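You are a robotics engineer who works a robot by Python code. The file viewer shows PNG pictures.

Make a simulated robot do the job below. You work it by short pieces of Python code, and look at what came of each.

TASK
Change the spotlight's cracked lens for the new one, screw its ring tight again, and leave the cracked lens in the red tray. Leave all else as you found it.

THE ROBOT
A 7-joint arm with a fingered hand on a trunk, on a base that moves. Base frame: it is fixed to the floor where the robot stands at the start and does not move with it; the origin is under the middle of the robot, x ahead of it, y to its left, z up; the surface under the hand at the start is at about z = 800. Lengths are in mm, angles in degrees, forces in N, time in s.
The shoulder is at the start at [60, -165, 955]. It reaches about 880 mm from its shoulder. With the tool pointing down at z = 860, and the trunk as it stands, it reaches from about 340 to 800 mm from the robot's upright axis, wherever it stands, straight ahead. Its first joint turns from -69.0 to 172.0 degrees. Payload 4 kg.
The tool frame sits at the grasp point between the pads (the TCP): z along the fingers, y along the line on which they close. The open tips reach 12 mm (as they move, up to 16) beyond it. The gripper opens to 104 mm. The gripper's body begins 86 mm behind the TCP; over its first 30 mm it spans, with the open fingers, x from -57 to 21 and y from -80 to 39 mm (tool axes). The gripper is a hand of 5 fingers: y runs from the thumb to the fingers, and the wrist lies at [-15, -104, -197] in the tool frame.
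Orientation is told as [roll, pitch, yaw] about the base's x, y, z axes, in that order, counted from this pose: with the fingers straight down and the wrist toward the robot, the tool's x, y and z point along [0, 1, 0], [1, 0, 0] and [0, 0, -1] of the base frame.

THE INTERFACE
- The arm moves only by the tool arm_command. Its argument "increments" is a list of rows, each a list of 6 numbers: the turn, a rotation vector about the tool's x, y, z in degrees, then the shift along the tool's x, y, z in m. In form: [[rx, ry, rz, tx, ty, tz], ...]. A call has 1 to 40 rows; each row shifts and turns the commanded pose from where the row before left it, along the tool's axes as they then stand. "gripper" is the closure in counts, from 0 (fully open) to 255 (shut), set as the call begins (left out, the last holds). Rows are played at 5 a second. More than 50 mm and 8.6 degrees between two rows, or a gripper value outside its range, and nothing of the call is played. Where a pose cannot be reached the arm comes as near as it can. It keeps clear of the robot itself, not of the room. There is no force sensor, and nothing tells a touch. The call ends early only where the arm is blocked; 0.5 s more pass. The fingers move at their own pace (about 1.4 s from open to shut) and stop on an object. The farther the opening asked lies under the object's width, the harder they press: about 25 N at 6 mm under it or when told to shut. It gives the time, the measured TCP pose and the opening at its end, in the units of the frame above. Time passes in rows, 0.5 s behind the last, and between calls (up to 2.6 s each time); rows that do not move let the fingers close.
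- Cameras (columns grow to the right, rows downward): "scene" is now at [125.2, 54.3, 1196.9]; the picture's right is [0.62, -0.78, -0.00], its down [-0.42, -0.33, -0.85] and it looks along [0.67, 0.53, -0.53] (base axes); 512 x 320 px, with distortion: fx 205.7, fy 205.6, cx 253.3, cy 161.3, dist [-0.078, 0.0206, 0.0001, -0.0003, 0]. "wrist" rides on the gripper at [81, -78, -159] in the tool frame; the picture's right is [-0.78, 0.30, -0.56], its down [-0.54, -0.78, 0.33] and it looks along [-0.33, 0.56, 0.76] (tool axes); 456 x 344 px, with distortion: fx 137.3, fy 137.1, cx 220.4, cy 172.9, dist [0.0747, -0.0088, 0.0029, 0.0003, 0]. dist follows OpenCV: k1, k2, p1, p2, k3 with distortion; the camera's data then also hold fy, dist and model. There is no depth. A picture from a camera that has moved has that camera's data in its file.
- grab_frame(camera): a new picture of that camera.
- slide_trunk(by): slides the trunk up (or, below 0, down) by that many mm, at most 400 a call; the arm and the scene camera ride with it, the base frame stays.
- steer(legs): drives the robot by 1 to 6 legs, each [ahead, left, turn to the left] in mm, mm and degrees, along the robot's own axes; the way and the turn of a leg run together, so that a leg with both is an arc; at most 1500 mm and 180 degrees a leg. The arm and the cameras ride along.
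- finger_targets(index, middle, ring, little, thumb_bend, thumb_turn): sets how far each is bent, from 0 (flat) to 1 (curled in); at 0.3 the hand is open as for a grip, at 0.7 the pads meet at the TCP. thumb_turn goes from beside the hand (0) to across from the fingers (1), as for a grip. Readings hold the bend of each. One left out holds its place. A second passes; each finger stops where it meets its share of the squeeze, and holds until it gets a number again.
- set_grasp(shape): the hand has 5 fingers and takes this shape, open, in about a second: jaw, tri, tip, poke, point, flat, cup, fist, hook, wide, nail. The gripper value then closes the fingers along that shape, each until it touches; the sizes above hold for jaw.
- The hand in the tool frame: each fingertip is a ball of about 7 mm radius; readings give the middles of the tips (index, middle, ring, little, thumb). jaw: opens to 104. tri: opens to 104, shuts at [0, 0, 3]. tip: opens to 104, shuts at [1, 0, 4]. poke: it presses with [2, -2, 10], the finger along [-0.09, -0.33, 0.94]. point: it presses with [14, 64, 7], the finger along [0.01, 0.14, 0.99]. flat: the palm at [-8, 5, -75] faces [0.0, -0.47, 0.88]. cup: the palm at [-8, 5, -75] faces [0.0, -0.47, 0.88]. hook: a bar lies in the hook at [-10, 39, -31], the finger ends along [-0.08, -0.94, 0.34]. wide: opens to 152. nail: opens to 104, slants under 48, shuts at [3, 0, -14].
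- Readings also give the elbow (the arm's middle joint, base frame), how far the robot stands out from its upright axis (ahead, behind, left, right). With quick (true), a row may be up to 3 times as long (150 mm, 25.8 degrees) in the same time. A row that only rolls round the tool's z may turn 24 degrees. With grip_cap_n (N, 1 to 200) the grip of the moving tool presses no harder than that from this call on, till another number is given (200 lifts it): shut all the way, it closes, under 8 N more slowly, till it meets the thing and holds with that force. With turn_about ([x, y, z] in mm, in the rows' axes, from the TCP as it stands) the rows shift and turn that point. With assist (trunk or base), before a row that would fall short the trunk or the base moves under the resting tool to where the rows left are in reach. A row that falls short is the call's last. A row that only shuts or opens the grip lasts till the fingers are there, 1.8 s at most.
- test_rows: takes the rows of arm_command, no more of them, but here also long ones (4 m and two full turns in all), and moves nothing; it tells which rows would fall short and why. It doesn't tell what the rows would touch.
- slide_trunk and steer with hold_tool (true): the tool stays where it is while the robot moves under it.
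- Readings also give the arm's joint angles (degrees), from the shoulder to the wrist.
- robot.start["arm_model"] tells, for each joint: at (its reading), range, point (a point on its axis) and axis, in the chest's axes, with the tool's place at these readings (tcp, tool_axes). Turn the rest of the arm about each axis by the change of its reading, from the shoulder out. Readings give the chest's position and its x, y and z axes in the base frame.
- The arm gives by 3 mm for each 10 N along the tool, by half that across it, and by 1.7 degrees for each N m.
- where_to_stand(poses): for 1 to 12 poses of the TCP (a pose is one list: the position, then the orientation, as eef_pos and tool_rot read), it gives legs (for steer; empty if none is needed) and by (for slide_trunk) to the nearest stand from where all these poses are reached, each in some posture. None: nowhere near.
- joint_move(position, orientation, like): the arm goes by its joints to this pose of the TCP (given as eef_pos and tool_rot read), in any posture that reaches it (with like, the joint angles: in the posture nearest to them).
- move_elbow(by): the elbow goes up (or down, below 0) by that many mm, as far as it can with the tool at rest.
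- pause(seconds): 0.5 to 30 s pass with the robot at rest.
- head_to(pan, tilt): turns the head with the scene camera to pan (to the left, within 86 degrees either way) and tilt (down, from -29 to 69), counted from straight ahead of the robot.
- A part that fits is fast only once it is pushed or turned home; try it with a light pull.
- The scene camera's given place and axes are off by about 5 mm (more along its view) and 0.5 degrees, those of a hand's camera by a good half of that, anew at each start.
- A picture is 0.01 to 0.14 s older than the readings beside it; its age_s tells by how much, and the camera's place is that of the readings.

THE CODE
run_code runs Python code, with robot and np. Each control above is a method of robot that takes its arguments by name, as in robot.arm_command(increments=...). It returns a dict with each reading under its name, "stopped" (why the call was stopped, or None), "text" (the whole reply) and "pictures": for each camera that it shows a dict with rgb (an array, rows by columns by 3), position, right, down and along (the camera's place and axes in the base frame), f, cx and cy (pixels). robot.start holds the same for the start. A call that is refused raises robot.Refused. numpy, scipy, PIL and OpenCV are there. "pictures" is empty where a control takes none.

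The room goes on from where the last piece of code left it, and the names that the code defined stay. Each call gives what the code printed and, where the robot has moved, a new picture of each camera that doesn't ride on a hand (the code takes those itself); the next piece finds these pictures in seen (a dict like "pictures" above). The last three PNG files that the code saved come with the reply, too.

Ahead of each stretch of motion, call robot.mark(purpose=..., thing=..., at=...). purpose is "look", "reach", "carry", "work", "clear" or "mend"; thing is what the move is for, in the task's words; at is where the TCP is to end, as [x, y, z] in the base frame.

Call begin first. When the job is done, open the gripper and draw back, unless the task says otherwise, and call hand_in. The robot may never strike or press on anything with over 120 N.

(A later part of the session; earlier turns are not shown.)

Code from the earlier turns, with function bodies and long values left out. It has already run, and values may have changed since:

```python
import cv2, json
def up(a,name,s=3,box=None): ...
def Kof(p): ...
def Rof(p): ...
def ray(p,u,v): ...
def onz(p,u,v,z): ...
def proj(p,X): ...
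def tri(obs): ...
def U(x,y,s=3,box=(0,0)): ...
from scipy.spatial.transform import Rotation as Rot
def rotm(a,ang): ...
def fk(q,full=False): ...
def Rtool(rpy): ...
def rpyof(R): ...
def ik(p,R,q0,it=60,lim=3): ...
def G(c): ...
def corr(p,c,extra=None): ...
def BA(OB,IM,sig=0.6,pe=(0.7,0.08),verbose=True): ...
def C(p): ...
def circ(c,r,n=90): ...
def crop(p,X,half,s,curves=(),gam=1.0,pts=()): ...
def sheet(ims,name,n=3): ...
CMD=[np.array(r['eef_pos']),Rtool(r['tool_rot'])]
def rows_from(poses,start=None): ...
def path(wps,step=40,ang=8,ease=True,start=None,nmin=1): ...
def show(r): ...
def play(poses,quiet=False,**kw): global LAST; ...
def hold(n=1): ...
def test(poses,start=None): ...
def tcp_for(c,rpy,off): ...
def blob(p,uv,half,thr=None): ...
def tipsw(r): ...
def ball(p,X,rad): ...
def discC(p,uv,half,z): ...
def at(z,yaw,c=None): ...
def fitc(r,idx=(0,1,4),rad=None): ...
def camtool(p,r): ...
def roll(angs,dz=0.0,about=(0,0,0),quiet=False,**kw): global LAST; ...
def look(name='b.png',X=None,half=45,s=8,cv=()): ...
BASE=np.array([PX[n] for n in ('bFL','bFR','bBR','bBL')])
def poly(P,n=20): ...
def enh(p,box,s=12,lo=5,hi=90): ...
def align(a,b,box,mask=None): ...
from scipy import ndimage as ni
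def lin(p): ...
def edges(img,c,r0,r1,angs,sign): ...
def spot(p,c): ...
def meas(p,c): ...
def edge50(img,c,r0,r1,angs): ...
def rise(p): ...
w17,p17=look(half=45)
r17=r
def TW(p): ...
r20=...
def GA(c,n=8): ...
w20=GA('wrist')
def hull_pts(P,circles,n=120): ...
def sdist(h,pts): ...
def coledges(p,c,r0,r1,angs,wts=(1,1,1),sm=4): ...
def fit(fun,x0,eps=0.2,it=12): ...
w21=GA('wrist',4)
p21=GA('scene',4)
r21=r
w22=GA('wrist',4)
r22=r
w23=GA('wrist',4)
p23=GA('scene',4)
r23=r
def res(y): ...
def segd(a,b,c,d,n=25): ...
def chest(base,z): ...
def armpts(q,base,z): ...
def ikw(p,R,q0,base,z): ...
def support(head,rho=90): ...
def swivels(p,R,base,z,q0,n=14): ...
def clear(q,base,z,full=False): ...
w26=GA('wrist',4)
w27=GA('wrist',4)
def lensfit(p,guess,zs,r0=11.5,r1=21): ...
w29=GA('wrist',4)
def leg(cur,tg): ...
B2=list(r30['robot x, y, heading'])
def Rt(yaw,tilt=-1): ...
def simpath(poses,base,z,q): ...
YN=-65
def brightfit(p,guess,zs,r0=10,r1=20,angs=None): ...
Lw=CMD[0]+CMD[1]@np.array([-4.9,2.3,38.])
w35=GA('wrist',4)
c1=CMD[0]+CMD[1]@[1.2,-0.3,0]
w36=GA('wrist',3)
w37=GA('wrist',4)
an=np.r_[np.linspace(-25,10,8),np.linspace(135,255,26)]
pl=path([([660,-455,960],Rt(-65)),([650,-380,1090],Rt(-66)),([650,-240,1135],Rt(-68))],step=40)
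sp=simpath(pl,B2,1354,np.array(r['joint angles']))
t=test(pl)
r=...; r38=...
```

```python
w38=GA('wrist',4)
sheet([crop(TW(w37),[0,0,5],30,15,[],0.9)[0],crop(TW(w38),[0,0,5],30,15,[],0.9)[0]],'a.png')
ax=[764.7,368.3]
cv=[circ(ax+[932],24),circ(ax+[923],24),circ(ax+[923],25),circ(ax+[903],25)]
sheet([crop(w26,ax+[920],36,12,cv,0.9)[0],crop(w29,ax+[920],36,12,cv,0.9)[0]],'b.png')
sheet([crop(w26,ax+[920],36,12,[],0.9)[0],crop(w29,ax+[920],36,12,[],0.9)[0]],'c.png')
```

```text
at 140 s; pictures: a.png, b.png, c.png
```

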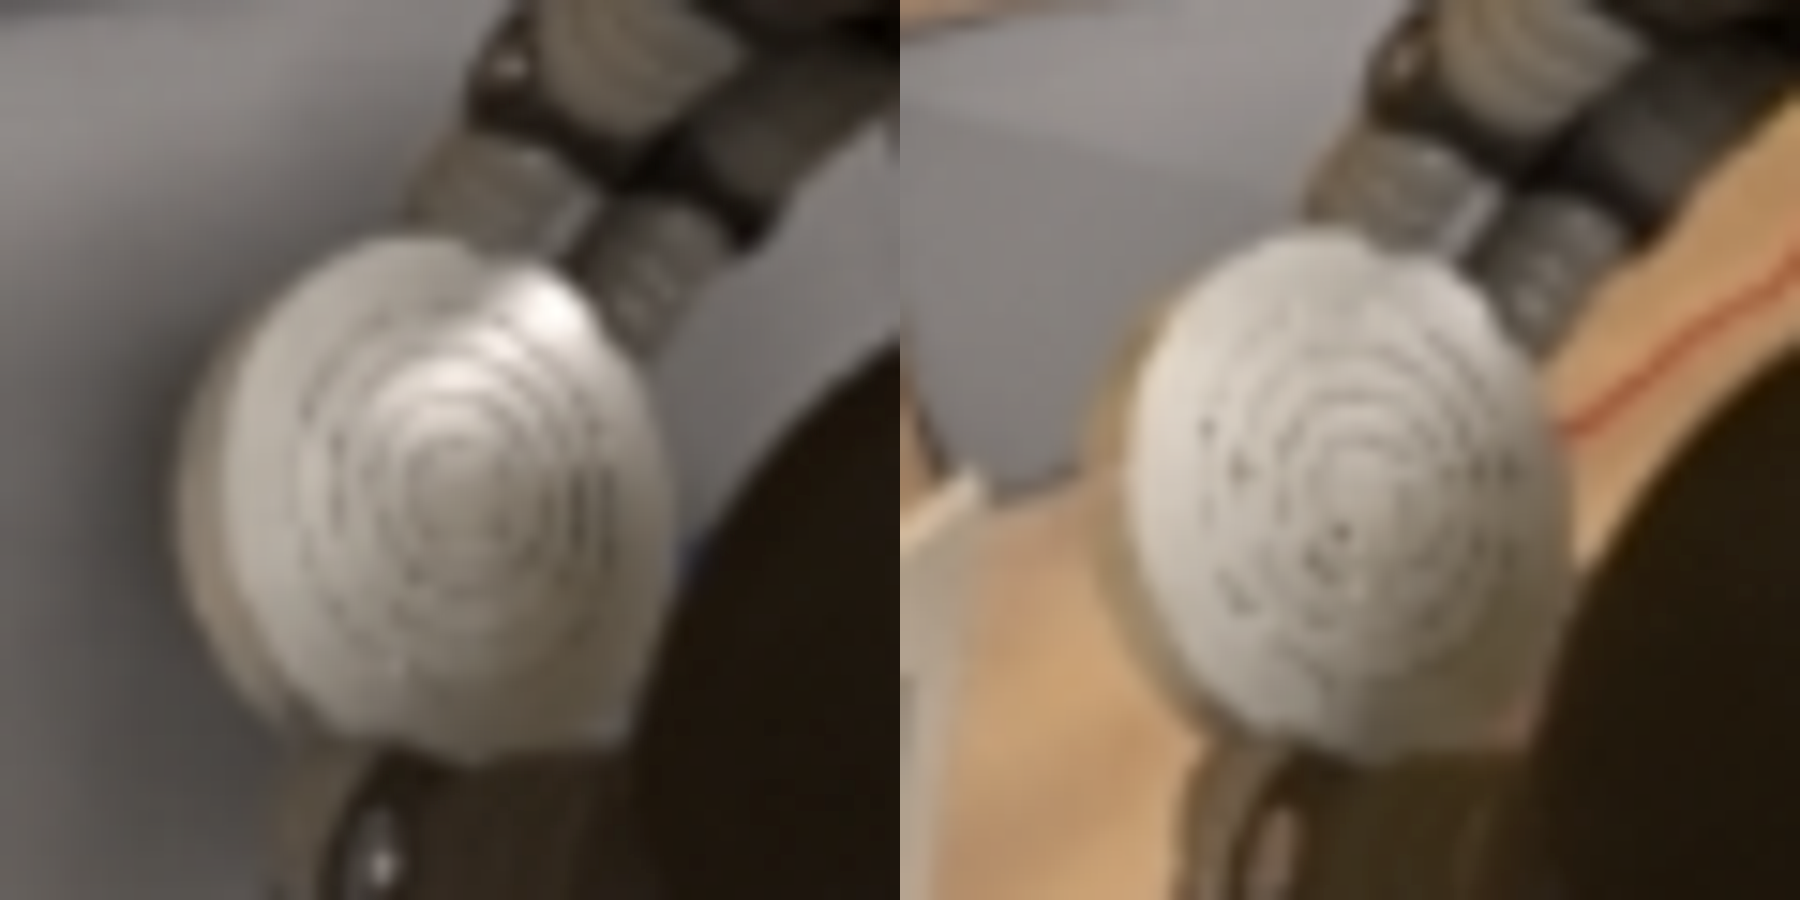

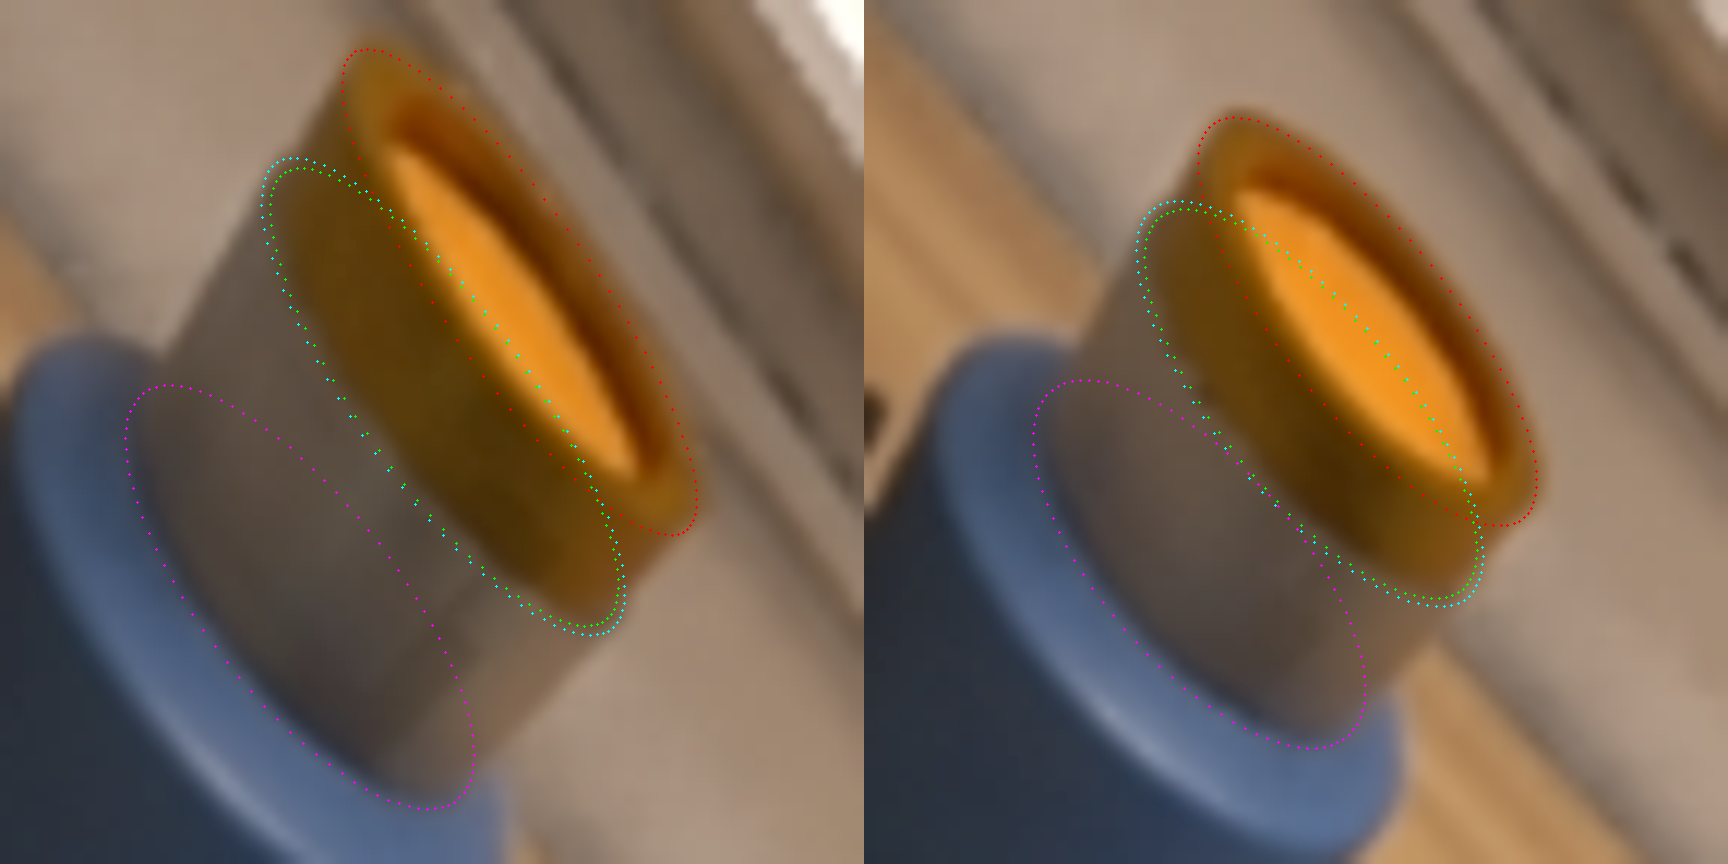

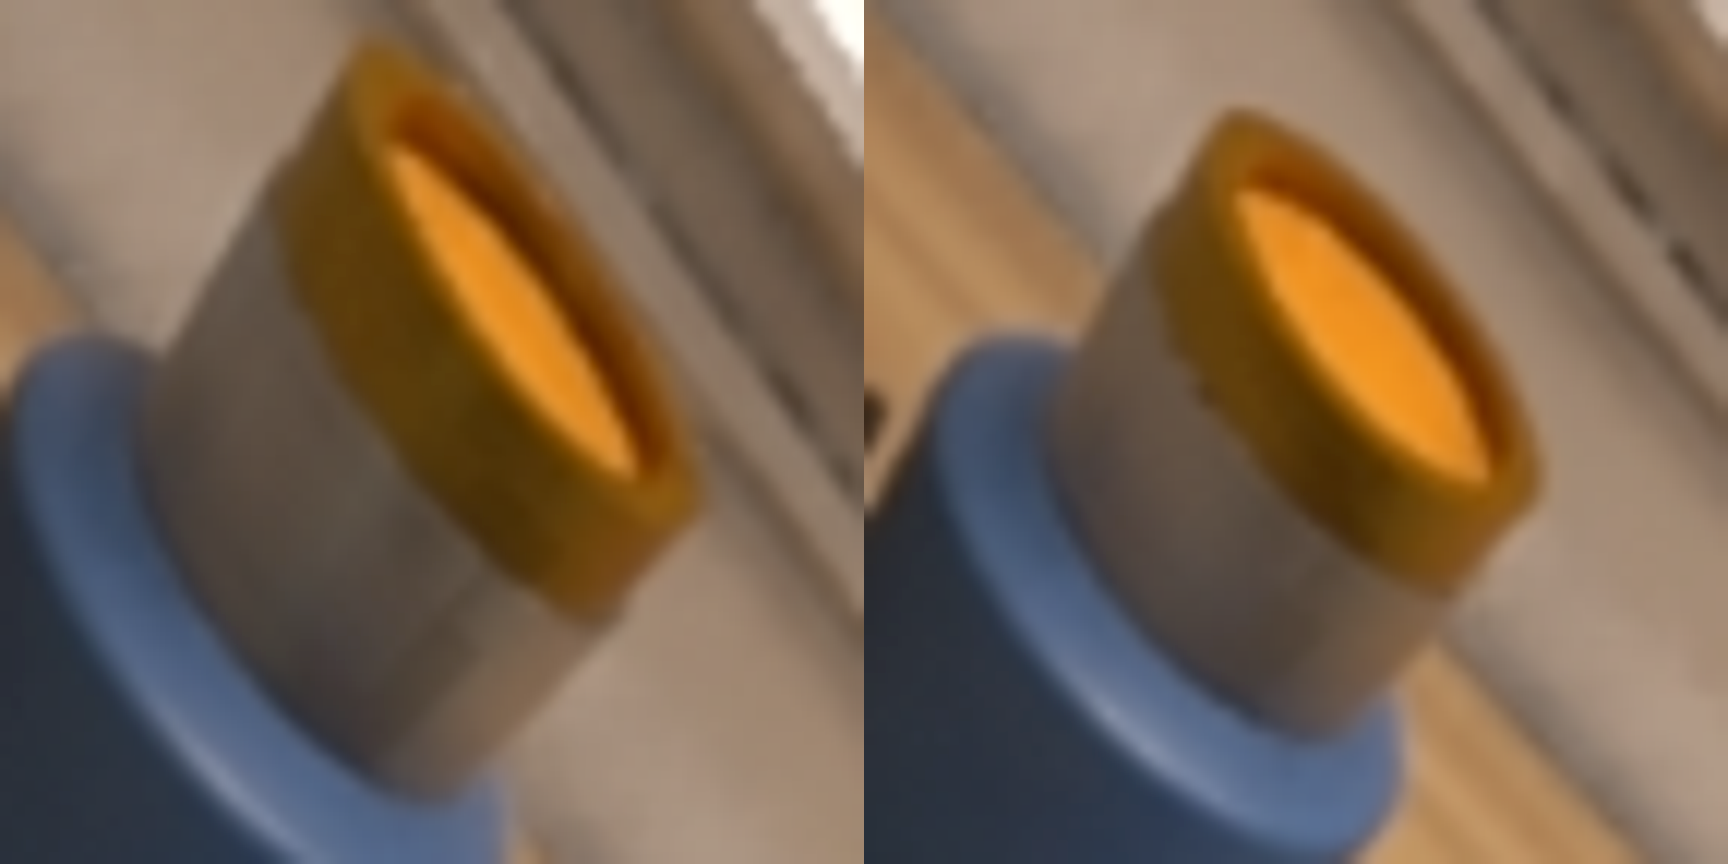

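```python
B3=list(r38['robot x, y, heading']);Z3=r38['chest position'][2]
LOFF=np.array([-1.0,-5.5,0])
YP=-80
tgt=np.array([764.7,368.3,1165])-Rt(YP)@LOFF;print(tgt)
pl=path([([700,20,1150],Rt(-70)),(tgt,Rt(YP))],step=44)
sp=simpath(pl,B3,Z3,np.array(r38['joint angles']));print(min(x[3].min() for x in sp),min(x[4] for x in sp),all(x[1] for x in sp),sp[-1])
t=test(pl)
if 'every row is in reach' in t:
    r=play(pl);q=np.array(r['joint angles']);Z3=r['chest position'][2]
    print(Z3,clear(q,B3,Z3),clear(q,B3,Z3-185),armpts(q,B3,Z3-185)[2][3])
    for x in simpath([(np.array([tgt[0],tgt[1],942]),Rt(YP))],B3,Z3-185,q): print(x)
```

```text
[ 766.64  363.06 1165.1 ]
66.0 25 True (array([ 767.,  363., 1165.]), True, array([  98.,   11., -101.,   84., -104.,  112.,  -39.]), array([300., 297., 290., 280., 225., 208., 153.]), 159)
every row is in reach
fingertips at the last pose, as now bent (base frame): [[776.0, 345.0, 1161.0], [759.0, 342.0, 1161.0], [738.0, 366.0, 1230.0], [726.0, 366.0, 1235.0], [757.0, 398.0, 1161.0]]
t 144.1 stop None pos [764.1, 365.2, 1164.4] rot [0.1, -0.9, -79.9] gap 37.2 | cmd [ 766.64  363.06 1165.1 ] [  0.  -1. -80.]
   q [105.7, 8.8, -109.7, 85.3, -95.4, 105.3, -37.1] elbow [566.5, 203.8, 1436.6] tips [[8.8, 22.3, 4.3], [-10.1, 20.7, 3.7], [-24.9, -4.3, -66.0], [-37.4, -5.7, -71.5], [-0.7, -33.1, 2.3]]
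1354.2 [336.17 333.17 296.13 286.13 228.28 213.41 155.49] [171.49 168.49 161.08 239.71 143.76 213.41 106.12] [ 568.78  203.22 1255.66]
(array([767., 363., 942.]), True, array([ 102.,    8., -112.,   84.,  -98.,  102.,  -36.]), array([151., 148., 138., 224., 143., 208., 114.]), 160)
at 144 s; pictures: scene
```

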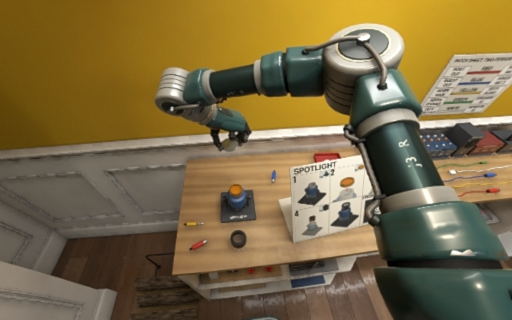

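```python
r=robot.slide_trunk(by=-183);CMD[0]=CMD[0]+[0,0,-183];show(r);r39=r
w39=GA('wrist',4);p39=GA('scene',4)
cvf=[circ(ax+[933],24),circ(ax+[933],19.5),circ(ax+[903],24.7)]
sheet([crop(w39,ax+[945],36,12,cvf,0.8)[0],crop(w23,ax+[945],36,12,cvf,0.8)[0]],'a.png')
sheet([crop(p39,ax+[955],20,20,cvf,0.8)[0],crop(p23,ax+[955],20,20,cvf,0.8)[0]],'b.png')
```

```text
t 146.8 stop None pos [761.5, 365.8, 981.0] rot [0.1, -0.9, -79.9] gap 37.2 | cmd [766.64 363.06 982.1 ] [  0.  -1. -80.]
   q [105.7, 8.7, -110.3, 85.3, -95.3, 104.8, -36.9] elbow [565.5, 203.8, 1259.3] tips [[8.8, 22.3, 4.3], [-10.1, 20.7, 3.7], [-24.9, -4.3, -66.0], [-37.4, -5.7, -71.5], [-0.7, -33.1, 2.3]]
at 147 s; pictures: scene, a.png, b.png
```

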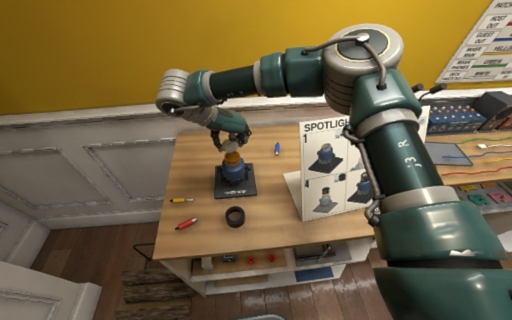

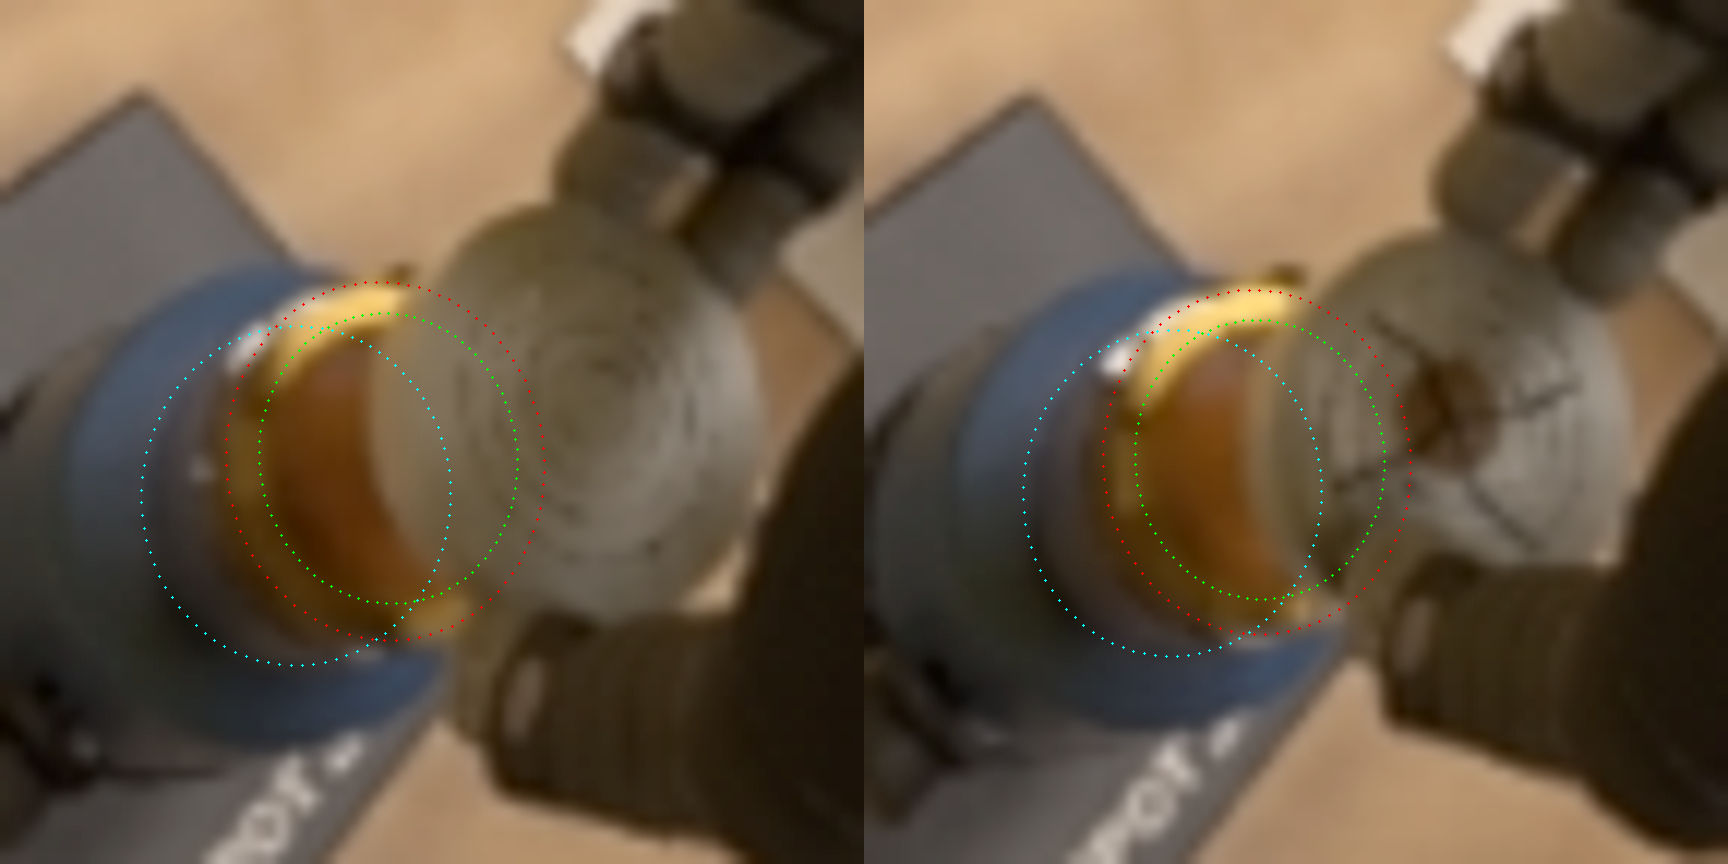

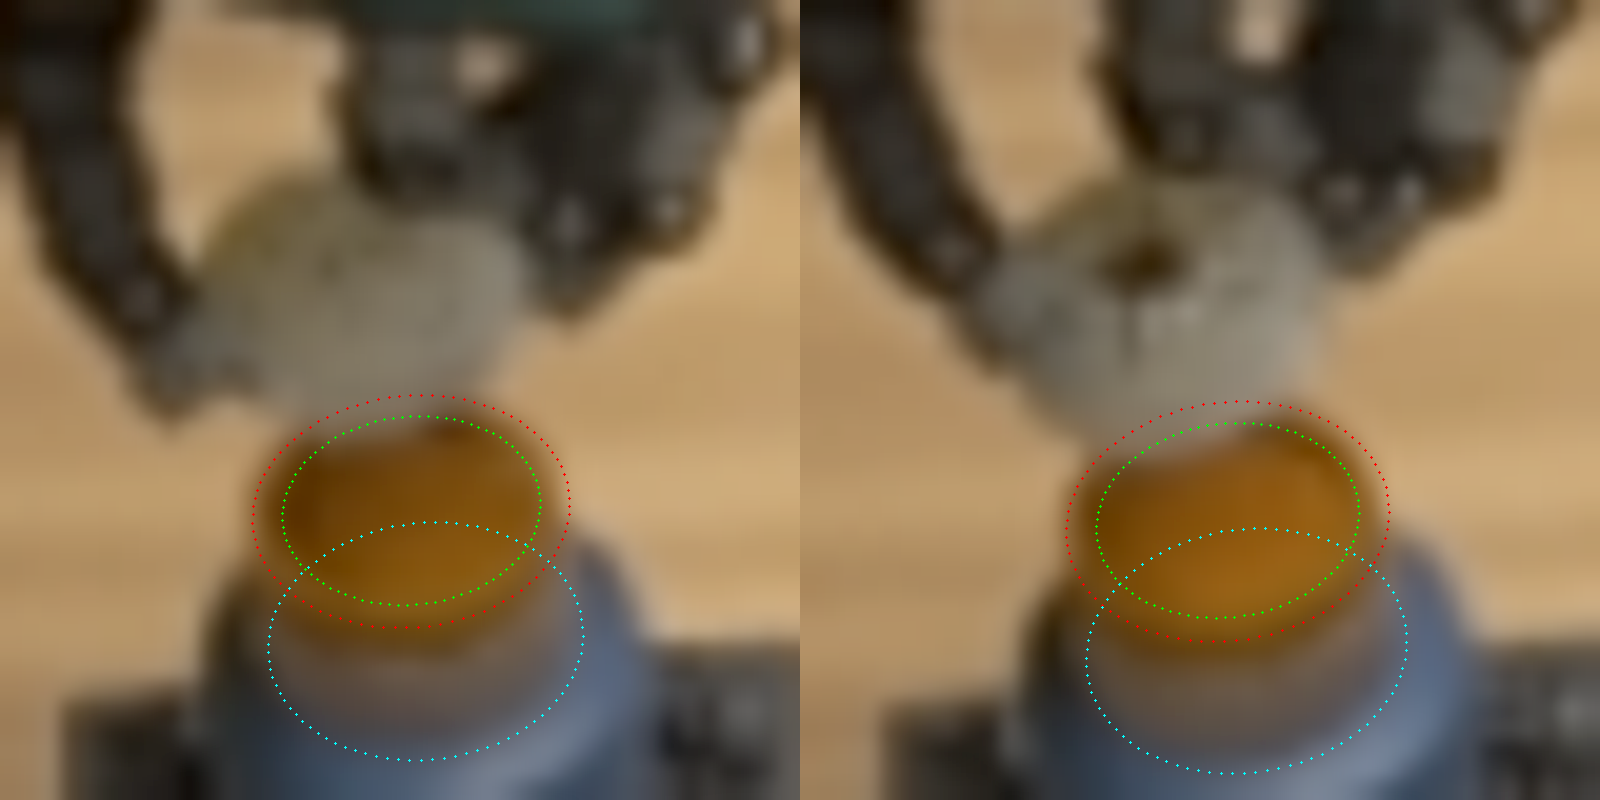

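```python
def chan(p,kind):
    a=p['rgb'].astype(float)+3
    return {'b/r':np.log(a[...,2]/a[...,0]),'lum':np.log(a.mean(2)),'b/g':np.log(a[...,2]/a[...,1])}[kind]
def snap(p,P,curve,kind,sign,rad=2.5):
    """edge points along the outward normals of a projected closed/open curve"""
    img=chan(p,kind);uv=curve;tg=np.gradient(uv,axis=0);n=np.c_[tg[:,1],-tg[:,0]];n/=np.linalg.norm(n,axis=1)[:,None]
    cen=P;n*=np.sign(((uv-cen)*n).sum(1))[:,None];out=[]
    t=np.arange(-rad,rad,0.05)
    for a,d in zip(uv,n):
        Q=a+t[:,None]*d;v=ni.gaussian_filter1d(ni.map_coordinates(img,[Q[:,1],Q[:,0]],order=3),8);g=sign*np.gradient(v);out.append(Q[np.argmax(g)])
    return np.array(out)
def arc(c,R,a0,a1,n=24,Rm=np.eye(3)):
    a=np.radians(np.linspace(a0,a1,n));return np.array(c)+np.c_[R*np.cos(a),R*np.sin(a),0*a]@Rm.T
def ptd(P,c,R,E,Rm=np.eye(3)): return sdist(proj(P,arc(c,R,0,359,180,Rm)).astype(np.float32),E)
def neckfit(p,c0,Rm,R=24.7,show_=None):
    P=C(TW(p));cen=proj(P,c0)[0];c=np.array(c0,float)
    for _ in range(2):
        E=snap(p,cen,proj(P,arc(c,R,-115,25,30,Rm)),'b/r',1)
        x,e=fit(lambda x:ptd(P,[x[0],x[1],c0[2]],R,E,Rm),c[:2]);c[:2]=x
    return c,e,E
def tiltR(r): 
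    R=Rtool(r['tool_rot']);n=R.T@[0,0,-1];return Rot.align_vectors([n],[[0,0,1]])[0].as_matrix()
ims=[]
for n,p,r_ in [('w20',w20,r20),('w21',w21,r21),('w22',w22,r22),('w23',w23,r23),('w39',w39,r39),('w17',w17,r17)]:
    R=Rtool(r_['tool_rot']);c0=R.T@(np.array(ax+[903.5])-r_['eef_pos'])
    c,e,E=neckfit(p,c0,tiltR(r_));print(n,c0,c,round(e,2),np.array(r_['eef_pos'])+R@c)
    im,(x0,y0)=crop(TW(p),c0-[0,0,25],32,9,[],0.7)
    for a_ in (E-[x0,y0]+.5)*9: cv2.circle(im,(int(a_[0]),int(a_[1])),1,(255,0,0),-1)
    ims.append(im)
sheet(ims,'a.png',3)
for p in (w37,w38): brightfit(p,[-1,-5,1],(0,1,2),12,21,angs=np.r_[np.linspace(-20,5,8),np.linspace(140,262,26)])
print(fitc(r39),Rtool(r39['tool_rot']).T@(np.r_[fitc(r39)[0][:2],0]-np.r_[r39['eef_pos'][:2],0]))
```

```text
w20 [ 1.25  0.16 71.4 ] [ 0.12 -0.95 71.4 ] 0.35 [763.4 369.2 903.5]
w21 [-0.18  1.88 38.7 ] [-0.39  3.98 38.7 ] 0.21 [764.85 366.19 903.5 ]
w22 [ 0.14  0.62 41.4 ] [-0.65 -0.85 41.4 ] 0.33 [763.68 369.61 903.5 ]
w23 [ 0.34  1.96 86.5 ] [-0.39  0.31 86.5 ] 0.69 [763.69 369.81 903.5 ]
w39 [ 3.45 -3.12 77.47] [-1.22  0.74 77.47] 0.2 [760.77 363.69 903.55]
w17 [ 0.67  0.73 88.9 ] [-2.09  5.23 88.9 ] 0.17 [769.97 368.61 903.49]
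0 [ 0.28 -5.33 24.5 ] 0.15
1 [-0.22 -4.87 24.66] 0.15
2 [-0.72 -4.4  24.81] 0.15
0 [ 0.75 -4.45 23.81] 0.1
1 [ 0.31 -3.99 23.92] 0.11
2 [-0.18 -3.52 24.06] 0.11
(array([762.22, 370.93,  28.23]), array([977.07, 977.61, 978.18])) [ 1.61 -4.93 -0.07]
at 147 s; pictures: a.png
```

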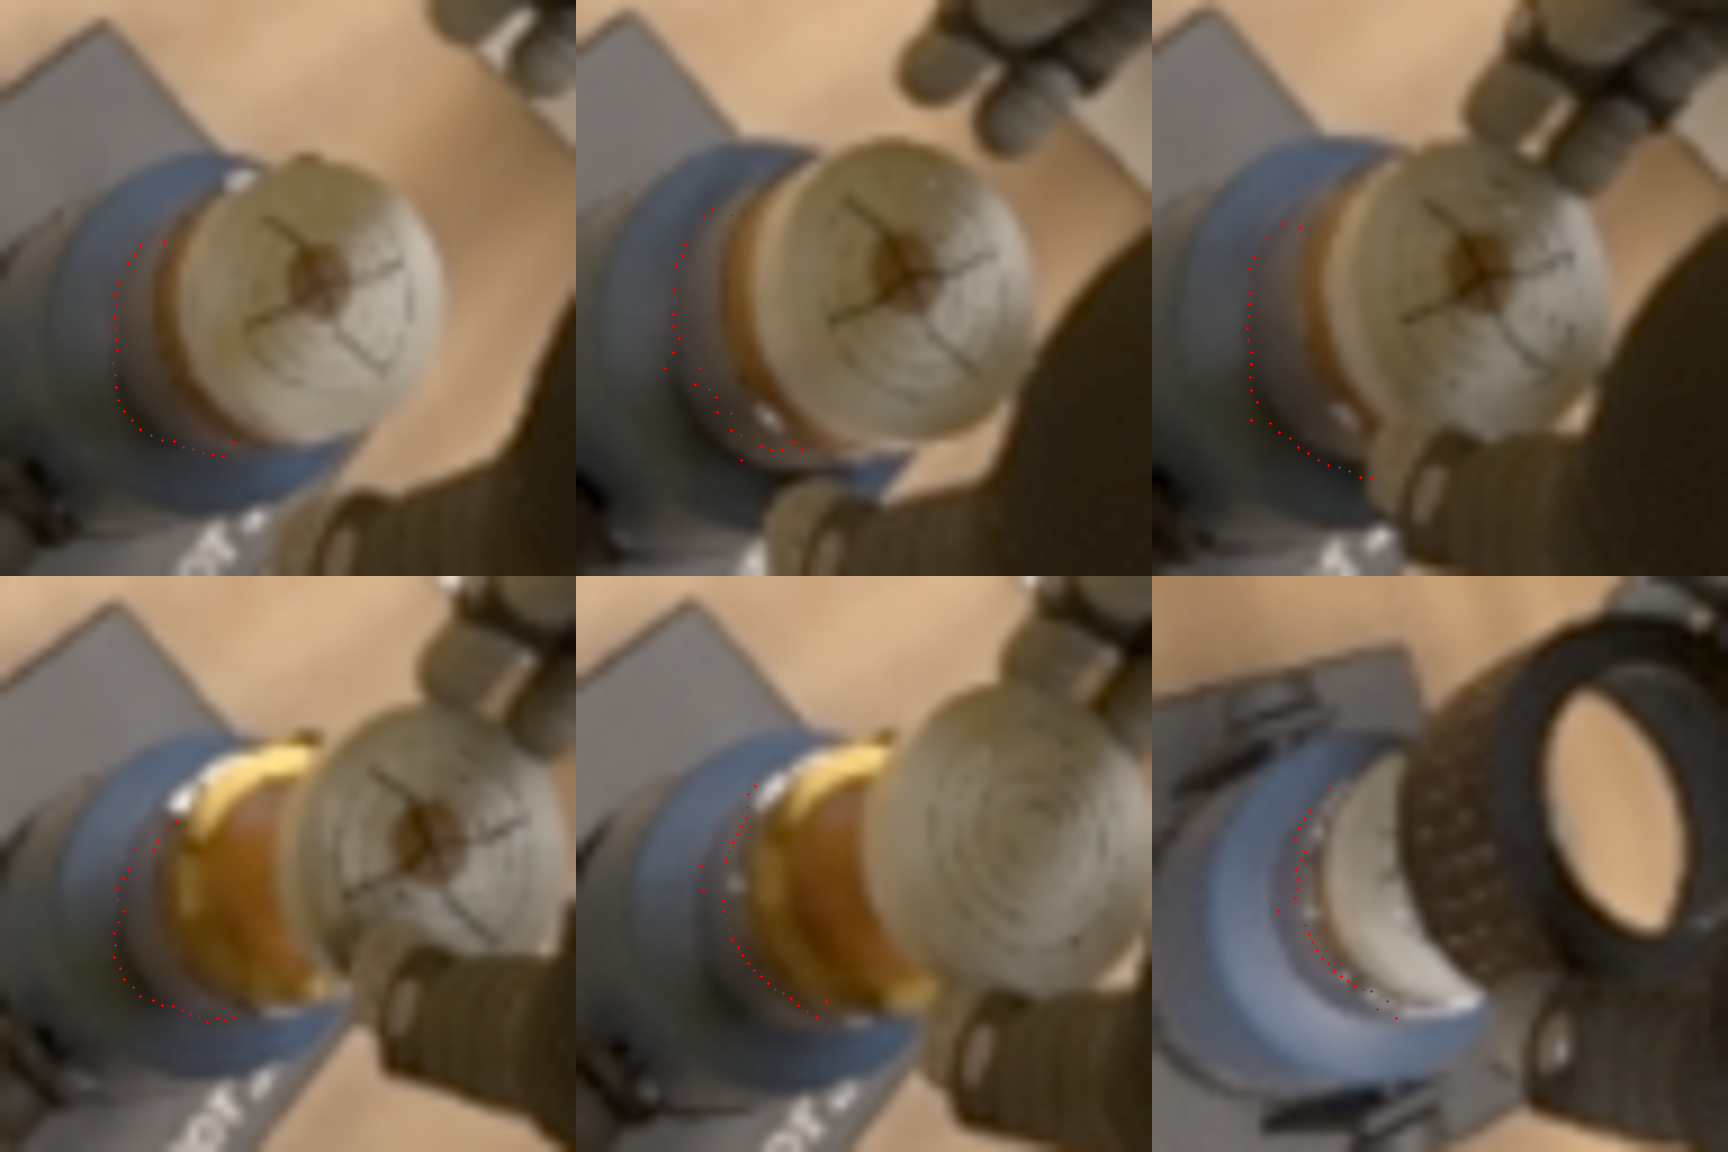

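```python
def filtfit(p,c0,Rm,angs=np.linspace(80,265,36)):
    P=C(TW(p));c=np.array(c0,float);img=chan(p,'b/r')
    def H(x): 
        t=np.array([x[0],x[1],c0[2]]);return cv2.convexHull(np.vstack([proj(P,arc(t+Rm@[0,0,d],24,0,359,120,Rm)) for d in (0.3,8.7)]).astype(np.float32))[:,0]
    cen=proj(P,c+[0,0,4])[0]
    E=edges(ni.gaussian_filter(img,0.4),cen,12.5,18.5,np.radians(angs),1)
    x,e=fit(lambda x:sdist(H(x),E),c[:2]);c[:2]=x
    return c,e,E
BC=BASE.mean(0);print(BASE,BC)
def basefit(p,r_,dzs=0):
    """tool position (read orientation) from the base plate's edges; returns xyz offset from the reading"""
    P=C(TW(p));R=Rtool(r_['tool_rot']);o=np.array(r_['eef_pos']);img=chan(p,'b/r');cen=proj(P,R.T@(BC-o))[0];Es=[]
    occ=proj(P,R.T@(np.array(ax+[880.])-o))[0]
    for i in range(4):
        a,b=BASE[i],BASE[(i+1)%4];L=np.linspace(a,b,40)[3:-3];uv=proj(P,(L-o)@R)
        E=snap(p,cen,uv,'b/r',-1,2.5);keep=(np.linalg.norm(E-occ,axis=1)>27)&(E[:,0]<200)
        Es.append(E[keep])
    return Es
ims=[]
for n,p,r_ in [('w23',w23,r23),('w39',w39,r39)]:
    R=Rtool(r_['tool_rot']);c0=R.T@(np.array(ax+[932.5])-r_['eef_pos'])
    c,e,E=filtfit(p,c0,tiltR(r_));print(n,c0,c,round(e,2),np.array(r_['eef_pos'])+R@c)
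    im,(x0,y0)=crop(TW(p),c0,30,14,[],0.7)
    for a_ in (E-[x0,y0]+.5)*14: cv2.circle(im,(int(a_[0]),int(a_[1])),2,(255,0,0),-1)
    ims.append(im)
sheet(ims,'a.png',3)
```

```text
[[711.28 447.79 811.92]
 [685.66 313.09 811.95]
 [820.08 289.35 811.85]
 [844.36 423.15 814.43]] [765.35 368.34 812.54]
w23 [ 0.4   1.91 57.5 ] [-0.96  2.08 57.5 ] 0.45 [763.39 367.9  932.5 ]
w39 [ 3.5  -2.66 48.47] [ 1.45 -2.51 48.47] 0.47 [762.7  367.79 932.5 ]
at 147 s; pictures: a.png
```

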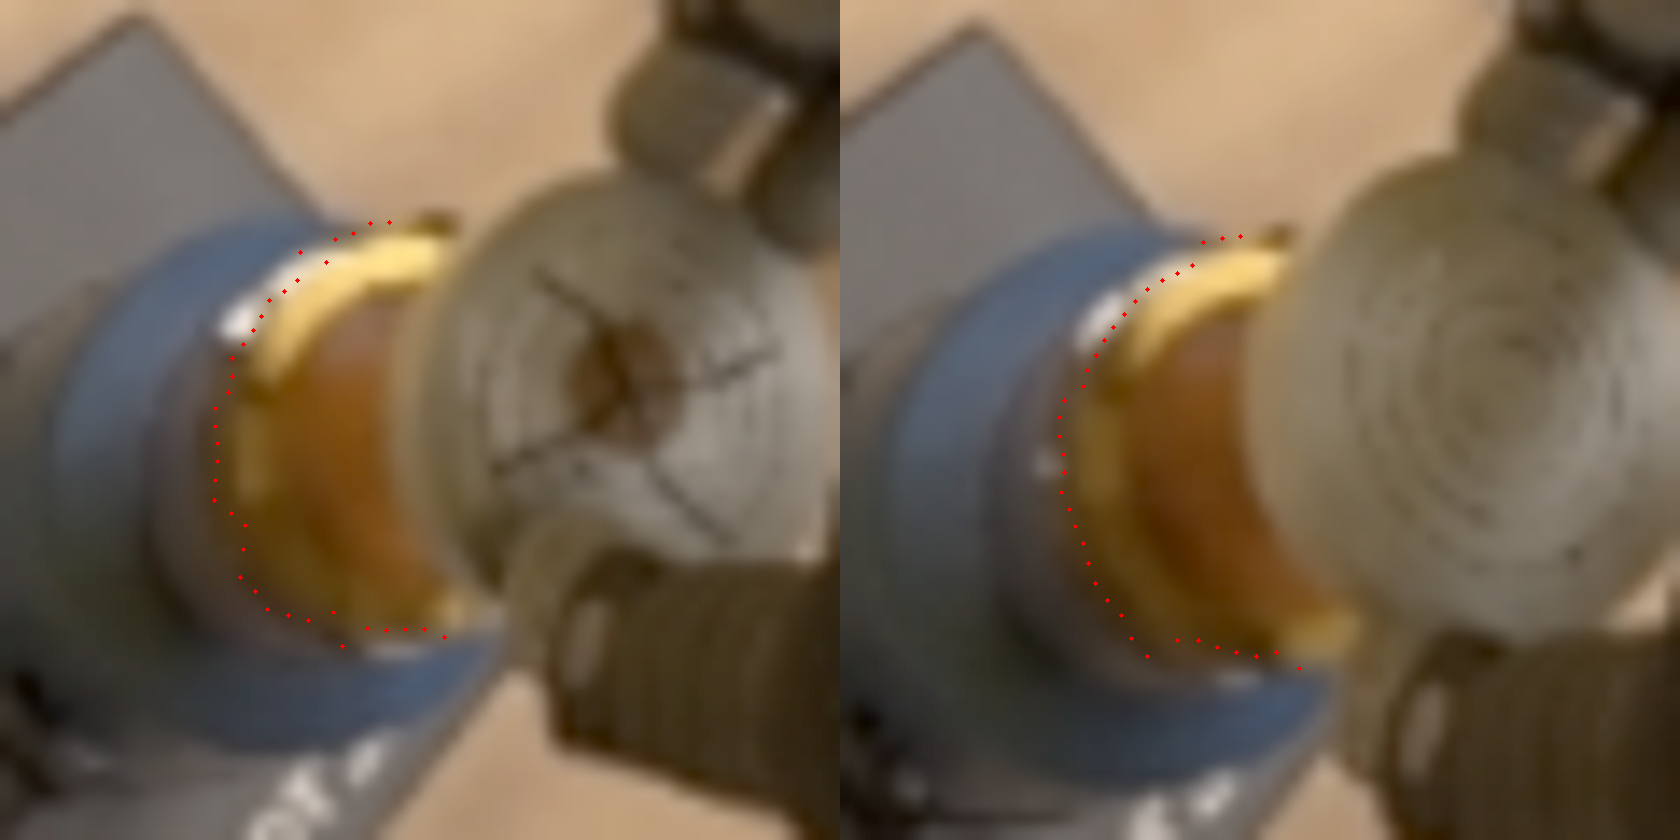

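```python
c1=CMD[0]+[3.2,-2.3,0];c0_=CMD[0].copy()
r=play([(np.r_[(c0_*(1-s)+c1*s)[:2],z],Rt(YP)) for s,z in ((.4,974),(.8,962),(1,953),(1,947.5))])
w40=GA('wrist',6);p40=GA('scene',6);r40=r
R=Rtool(r['tool_rot']);ca=R.T@(np.array(ax+[932.])-r['eef_pos']);print(ca)
up_=R.T@[0,0,1];Rm=tiltR(r)
cvt=[arc([0.2,-4.6,1],24,0,360,90),arc([0.2,-4.6,10],24,0,360,90),arc(ca-9*up_,24,0,360,90,Rm),arc(ca-29*up_,24.7,0,360,90,Rm)]
sheet([crop(TW(w40),[0,-4,15],30,15,[],0.7)[0],crop(TW(w40),[0,-4,15],30,15,cvt,0.7)[0]],'a.png')
sheet([crop(p40,ax+[935],16,26,[],0.8)[0],crop(p21,ax+[935],16,26,[],0.8)[0]],'b.png')
```

```text
t 148.0 stop None pos [767.0, 362.9, 946.7] rot [0.1, -0.9, -79.9] gap 37.2 | cmd [769.84 360.76 947.5 ] [  0.  -1. -80.]
   q [102.4, 8.1, -112.2, 84.3, -97.6, 102.2, -35.9] elbow [572.7, 205.6, 1240.5] tips [[8.8, 22.3, 4.3], [-10.1, 20.7, 3.7], [-24.9, -4.3, -66.0], [-37.4, -5.7, -71.5], [-0.7, -33.1, 2.3]]
[-1.34 -5.95 14.61]
at 148 s; pictures: scene, a.png, b.png
```

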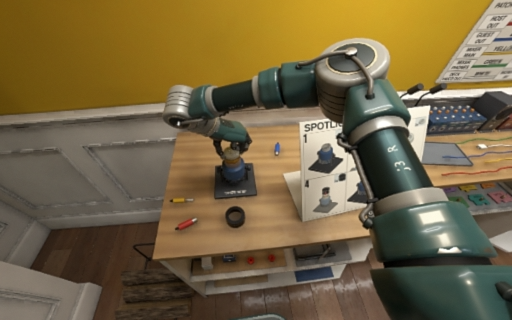

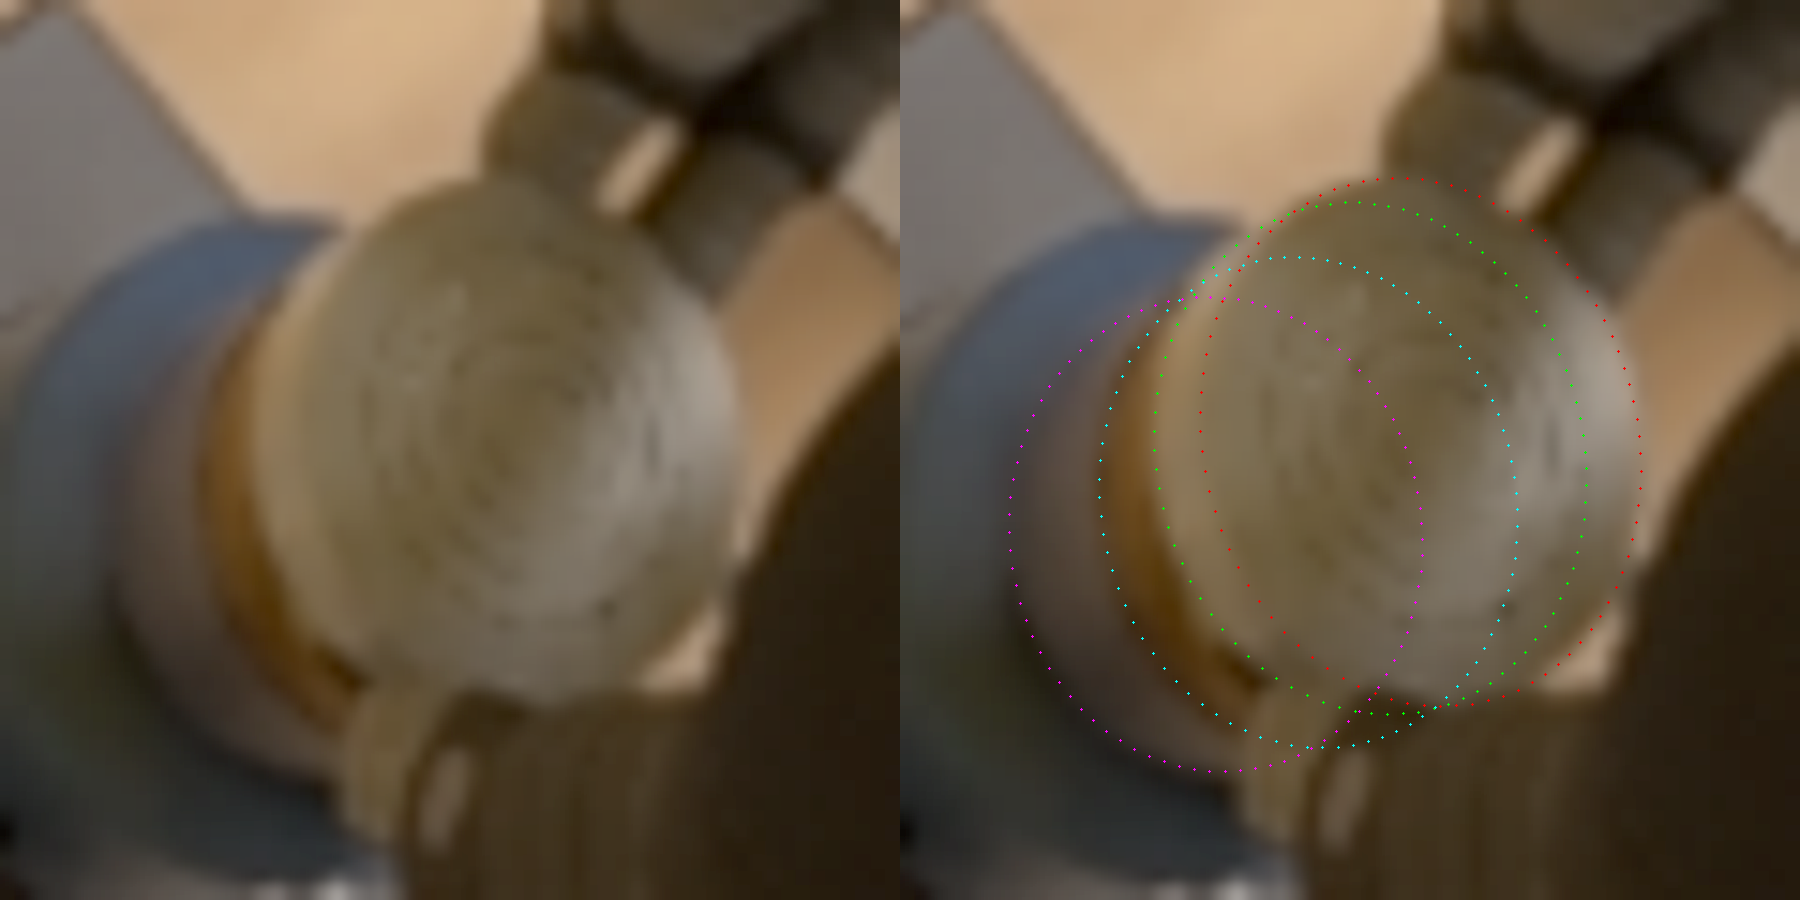

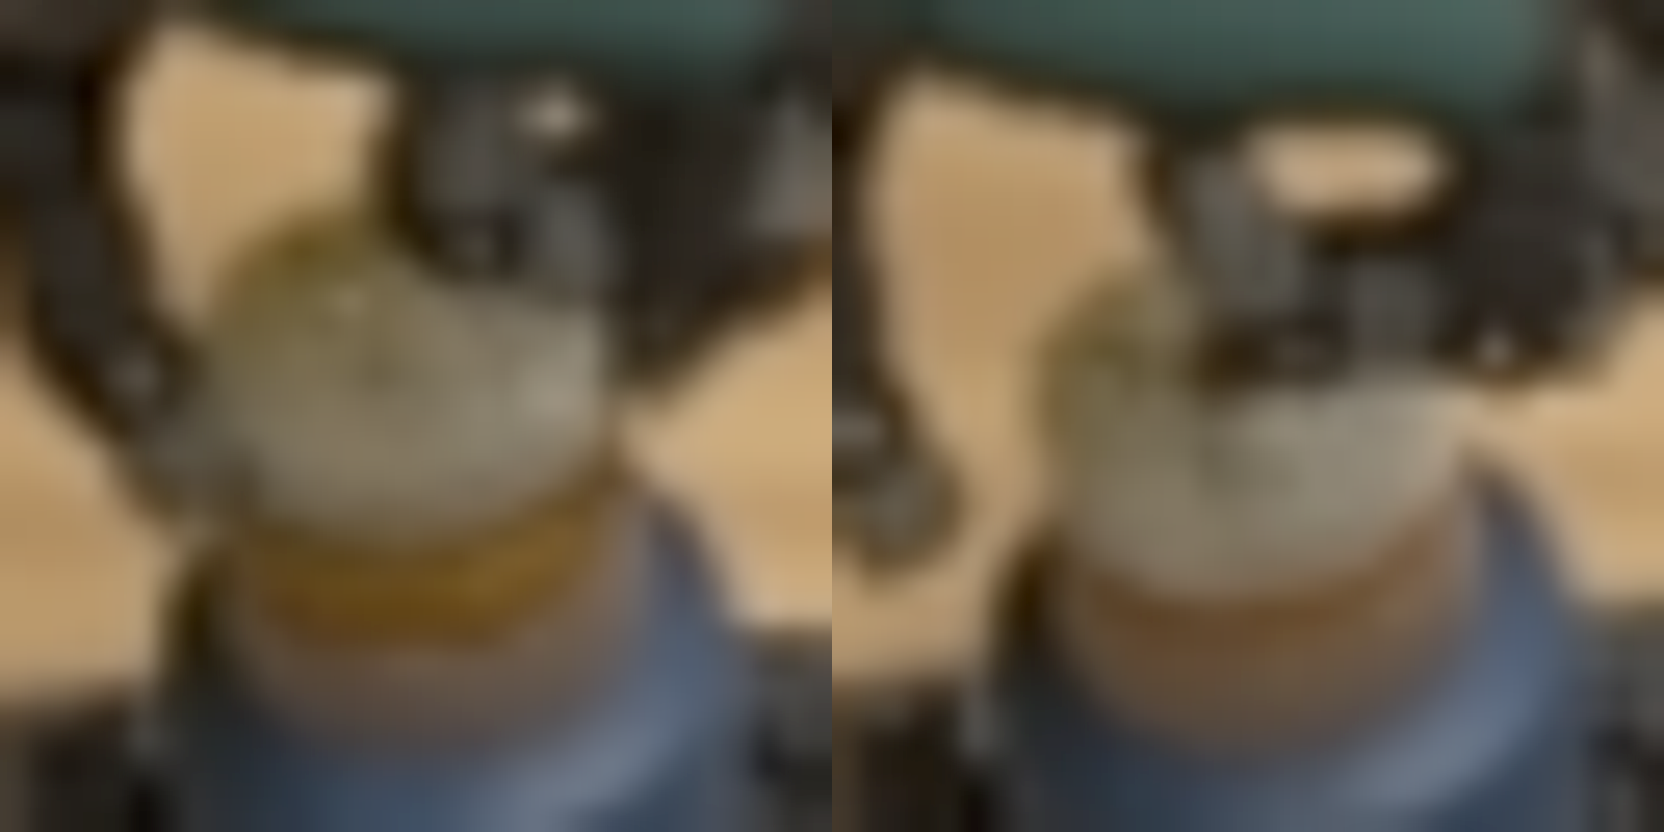

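```python
c1=CMD[0]+[-1.6,0.95,0]
r=play([(np.r_[c1[:2],z],Rt(YP)) for z in (946.5,944.5,942.8,941.3)])
w41=GA('wrist',6);p41=GA('scene',6);r41=r
R=Rtool(r['tool_rot']);print(R.T@(np.array(ax+[932.])-r['eef_pos']))
ca=np.array([0.2,-4.6,10.3]);up_=R.T@[0,0,1];Rm=tiltR(r)
cvt=[arc([0.2,-4.6,1],24,0,360,90),arc([0.2,-4.6,10],24,0,360,90),arc(ca-9*up_,24,0,360,90,Rm),arc(ca-29*up_,24.7,0,360,90,Rm)]
sheet([crop(TW(w41),[0,-4,15],30,15,[],0.7)[0],crop(TW(w41),[0,-4,15],30,15,cvt,0.7)[0]],'a.png')
sheet([crop(p41,ax+[935],16,26,[],0.8)[0],crop(p21,ax+[935],16,26,[],0.8)[0]],'b.png')
```

```text
t 149.3 stop None pos [765.6, 364.2, 940.5] rot [0.1, -0.9, -79.9] gap 37.2 | cmd [768.24 361.71 941.3 ] [  0.  -1. -80.]
   q [102.0, 8.1, -112.5, 84.6, -97.9, 101.9, -35.4] elbow [573.6, 203.6, 1240.8] tips [[8.8, 22.3, 4.3], [-10.1, 20.7, 3.7], [-24.9, -4.3, -66.0], [-37.4, -5.7, -71.5], [-0.7, -33.1, 2.3]]
[-0.18 -4.33  8.43]
at 149 s; pictures: scene, a.png, b.png
```

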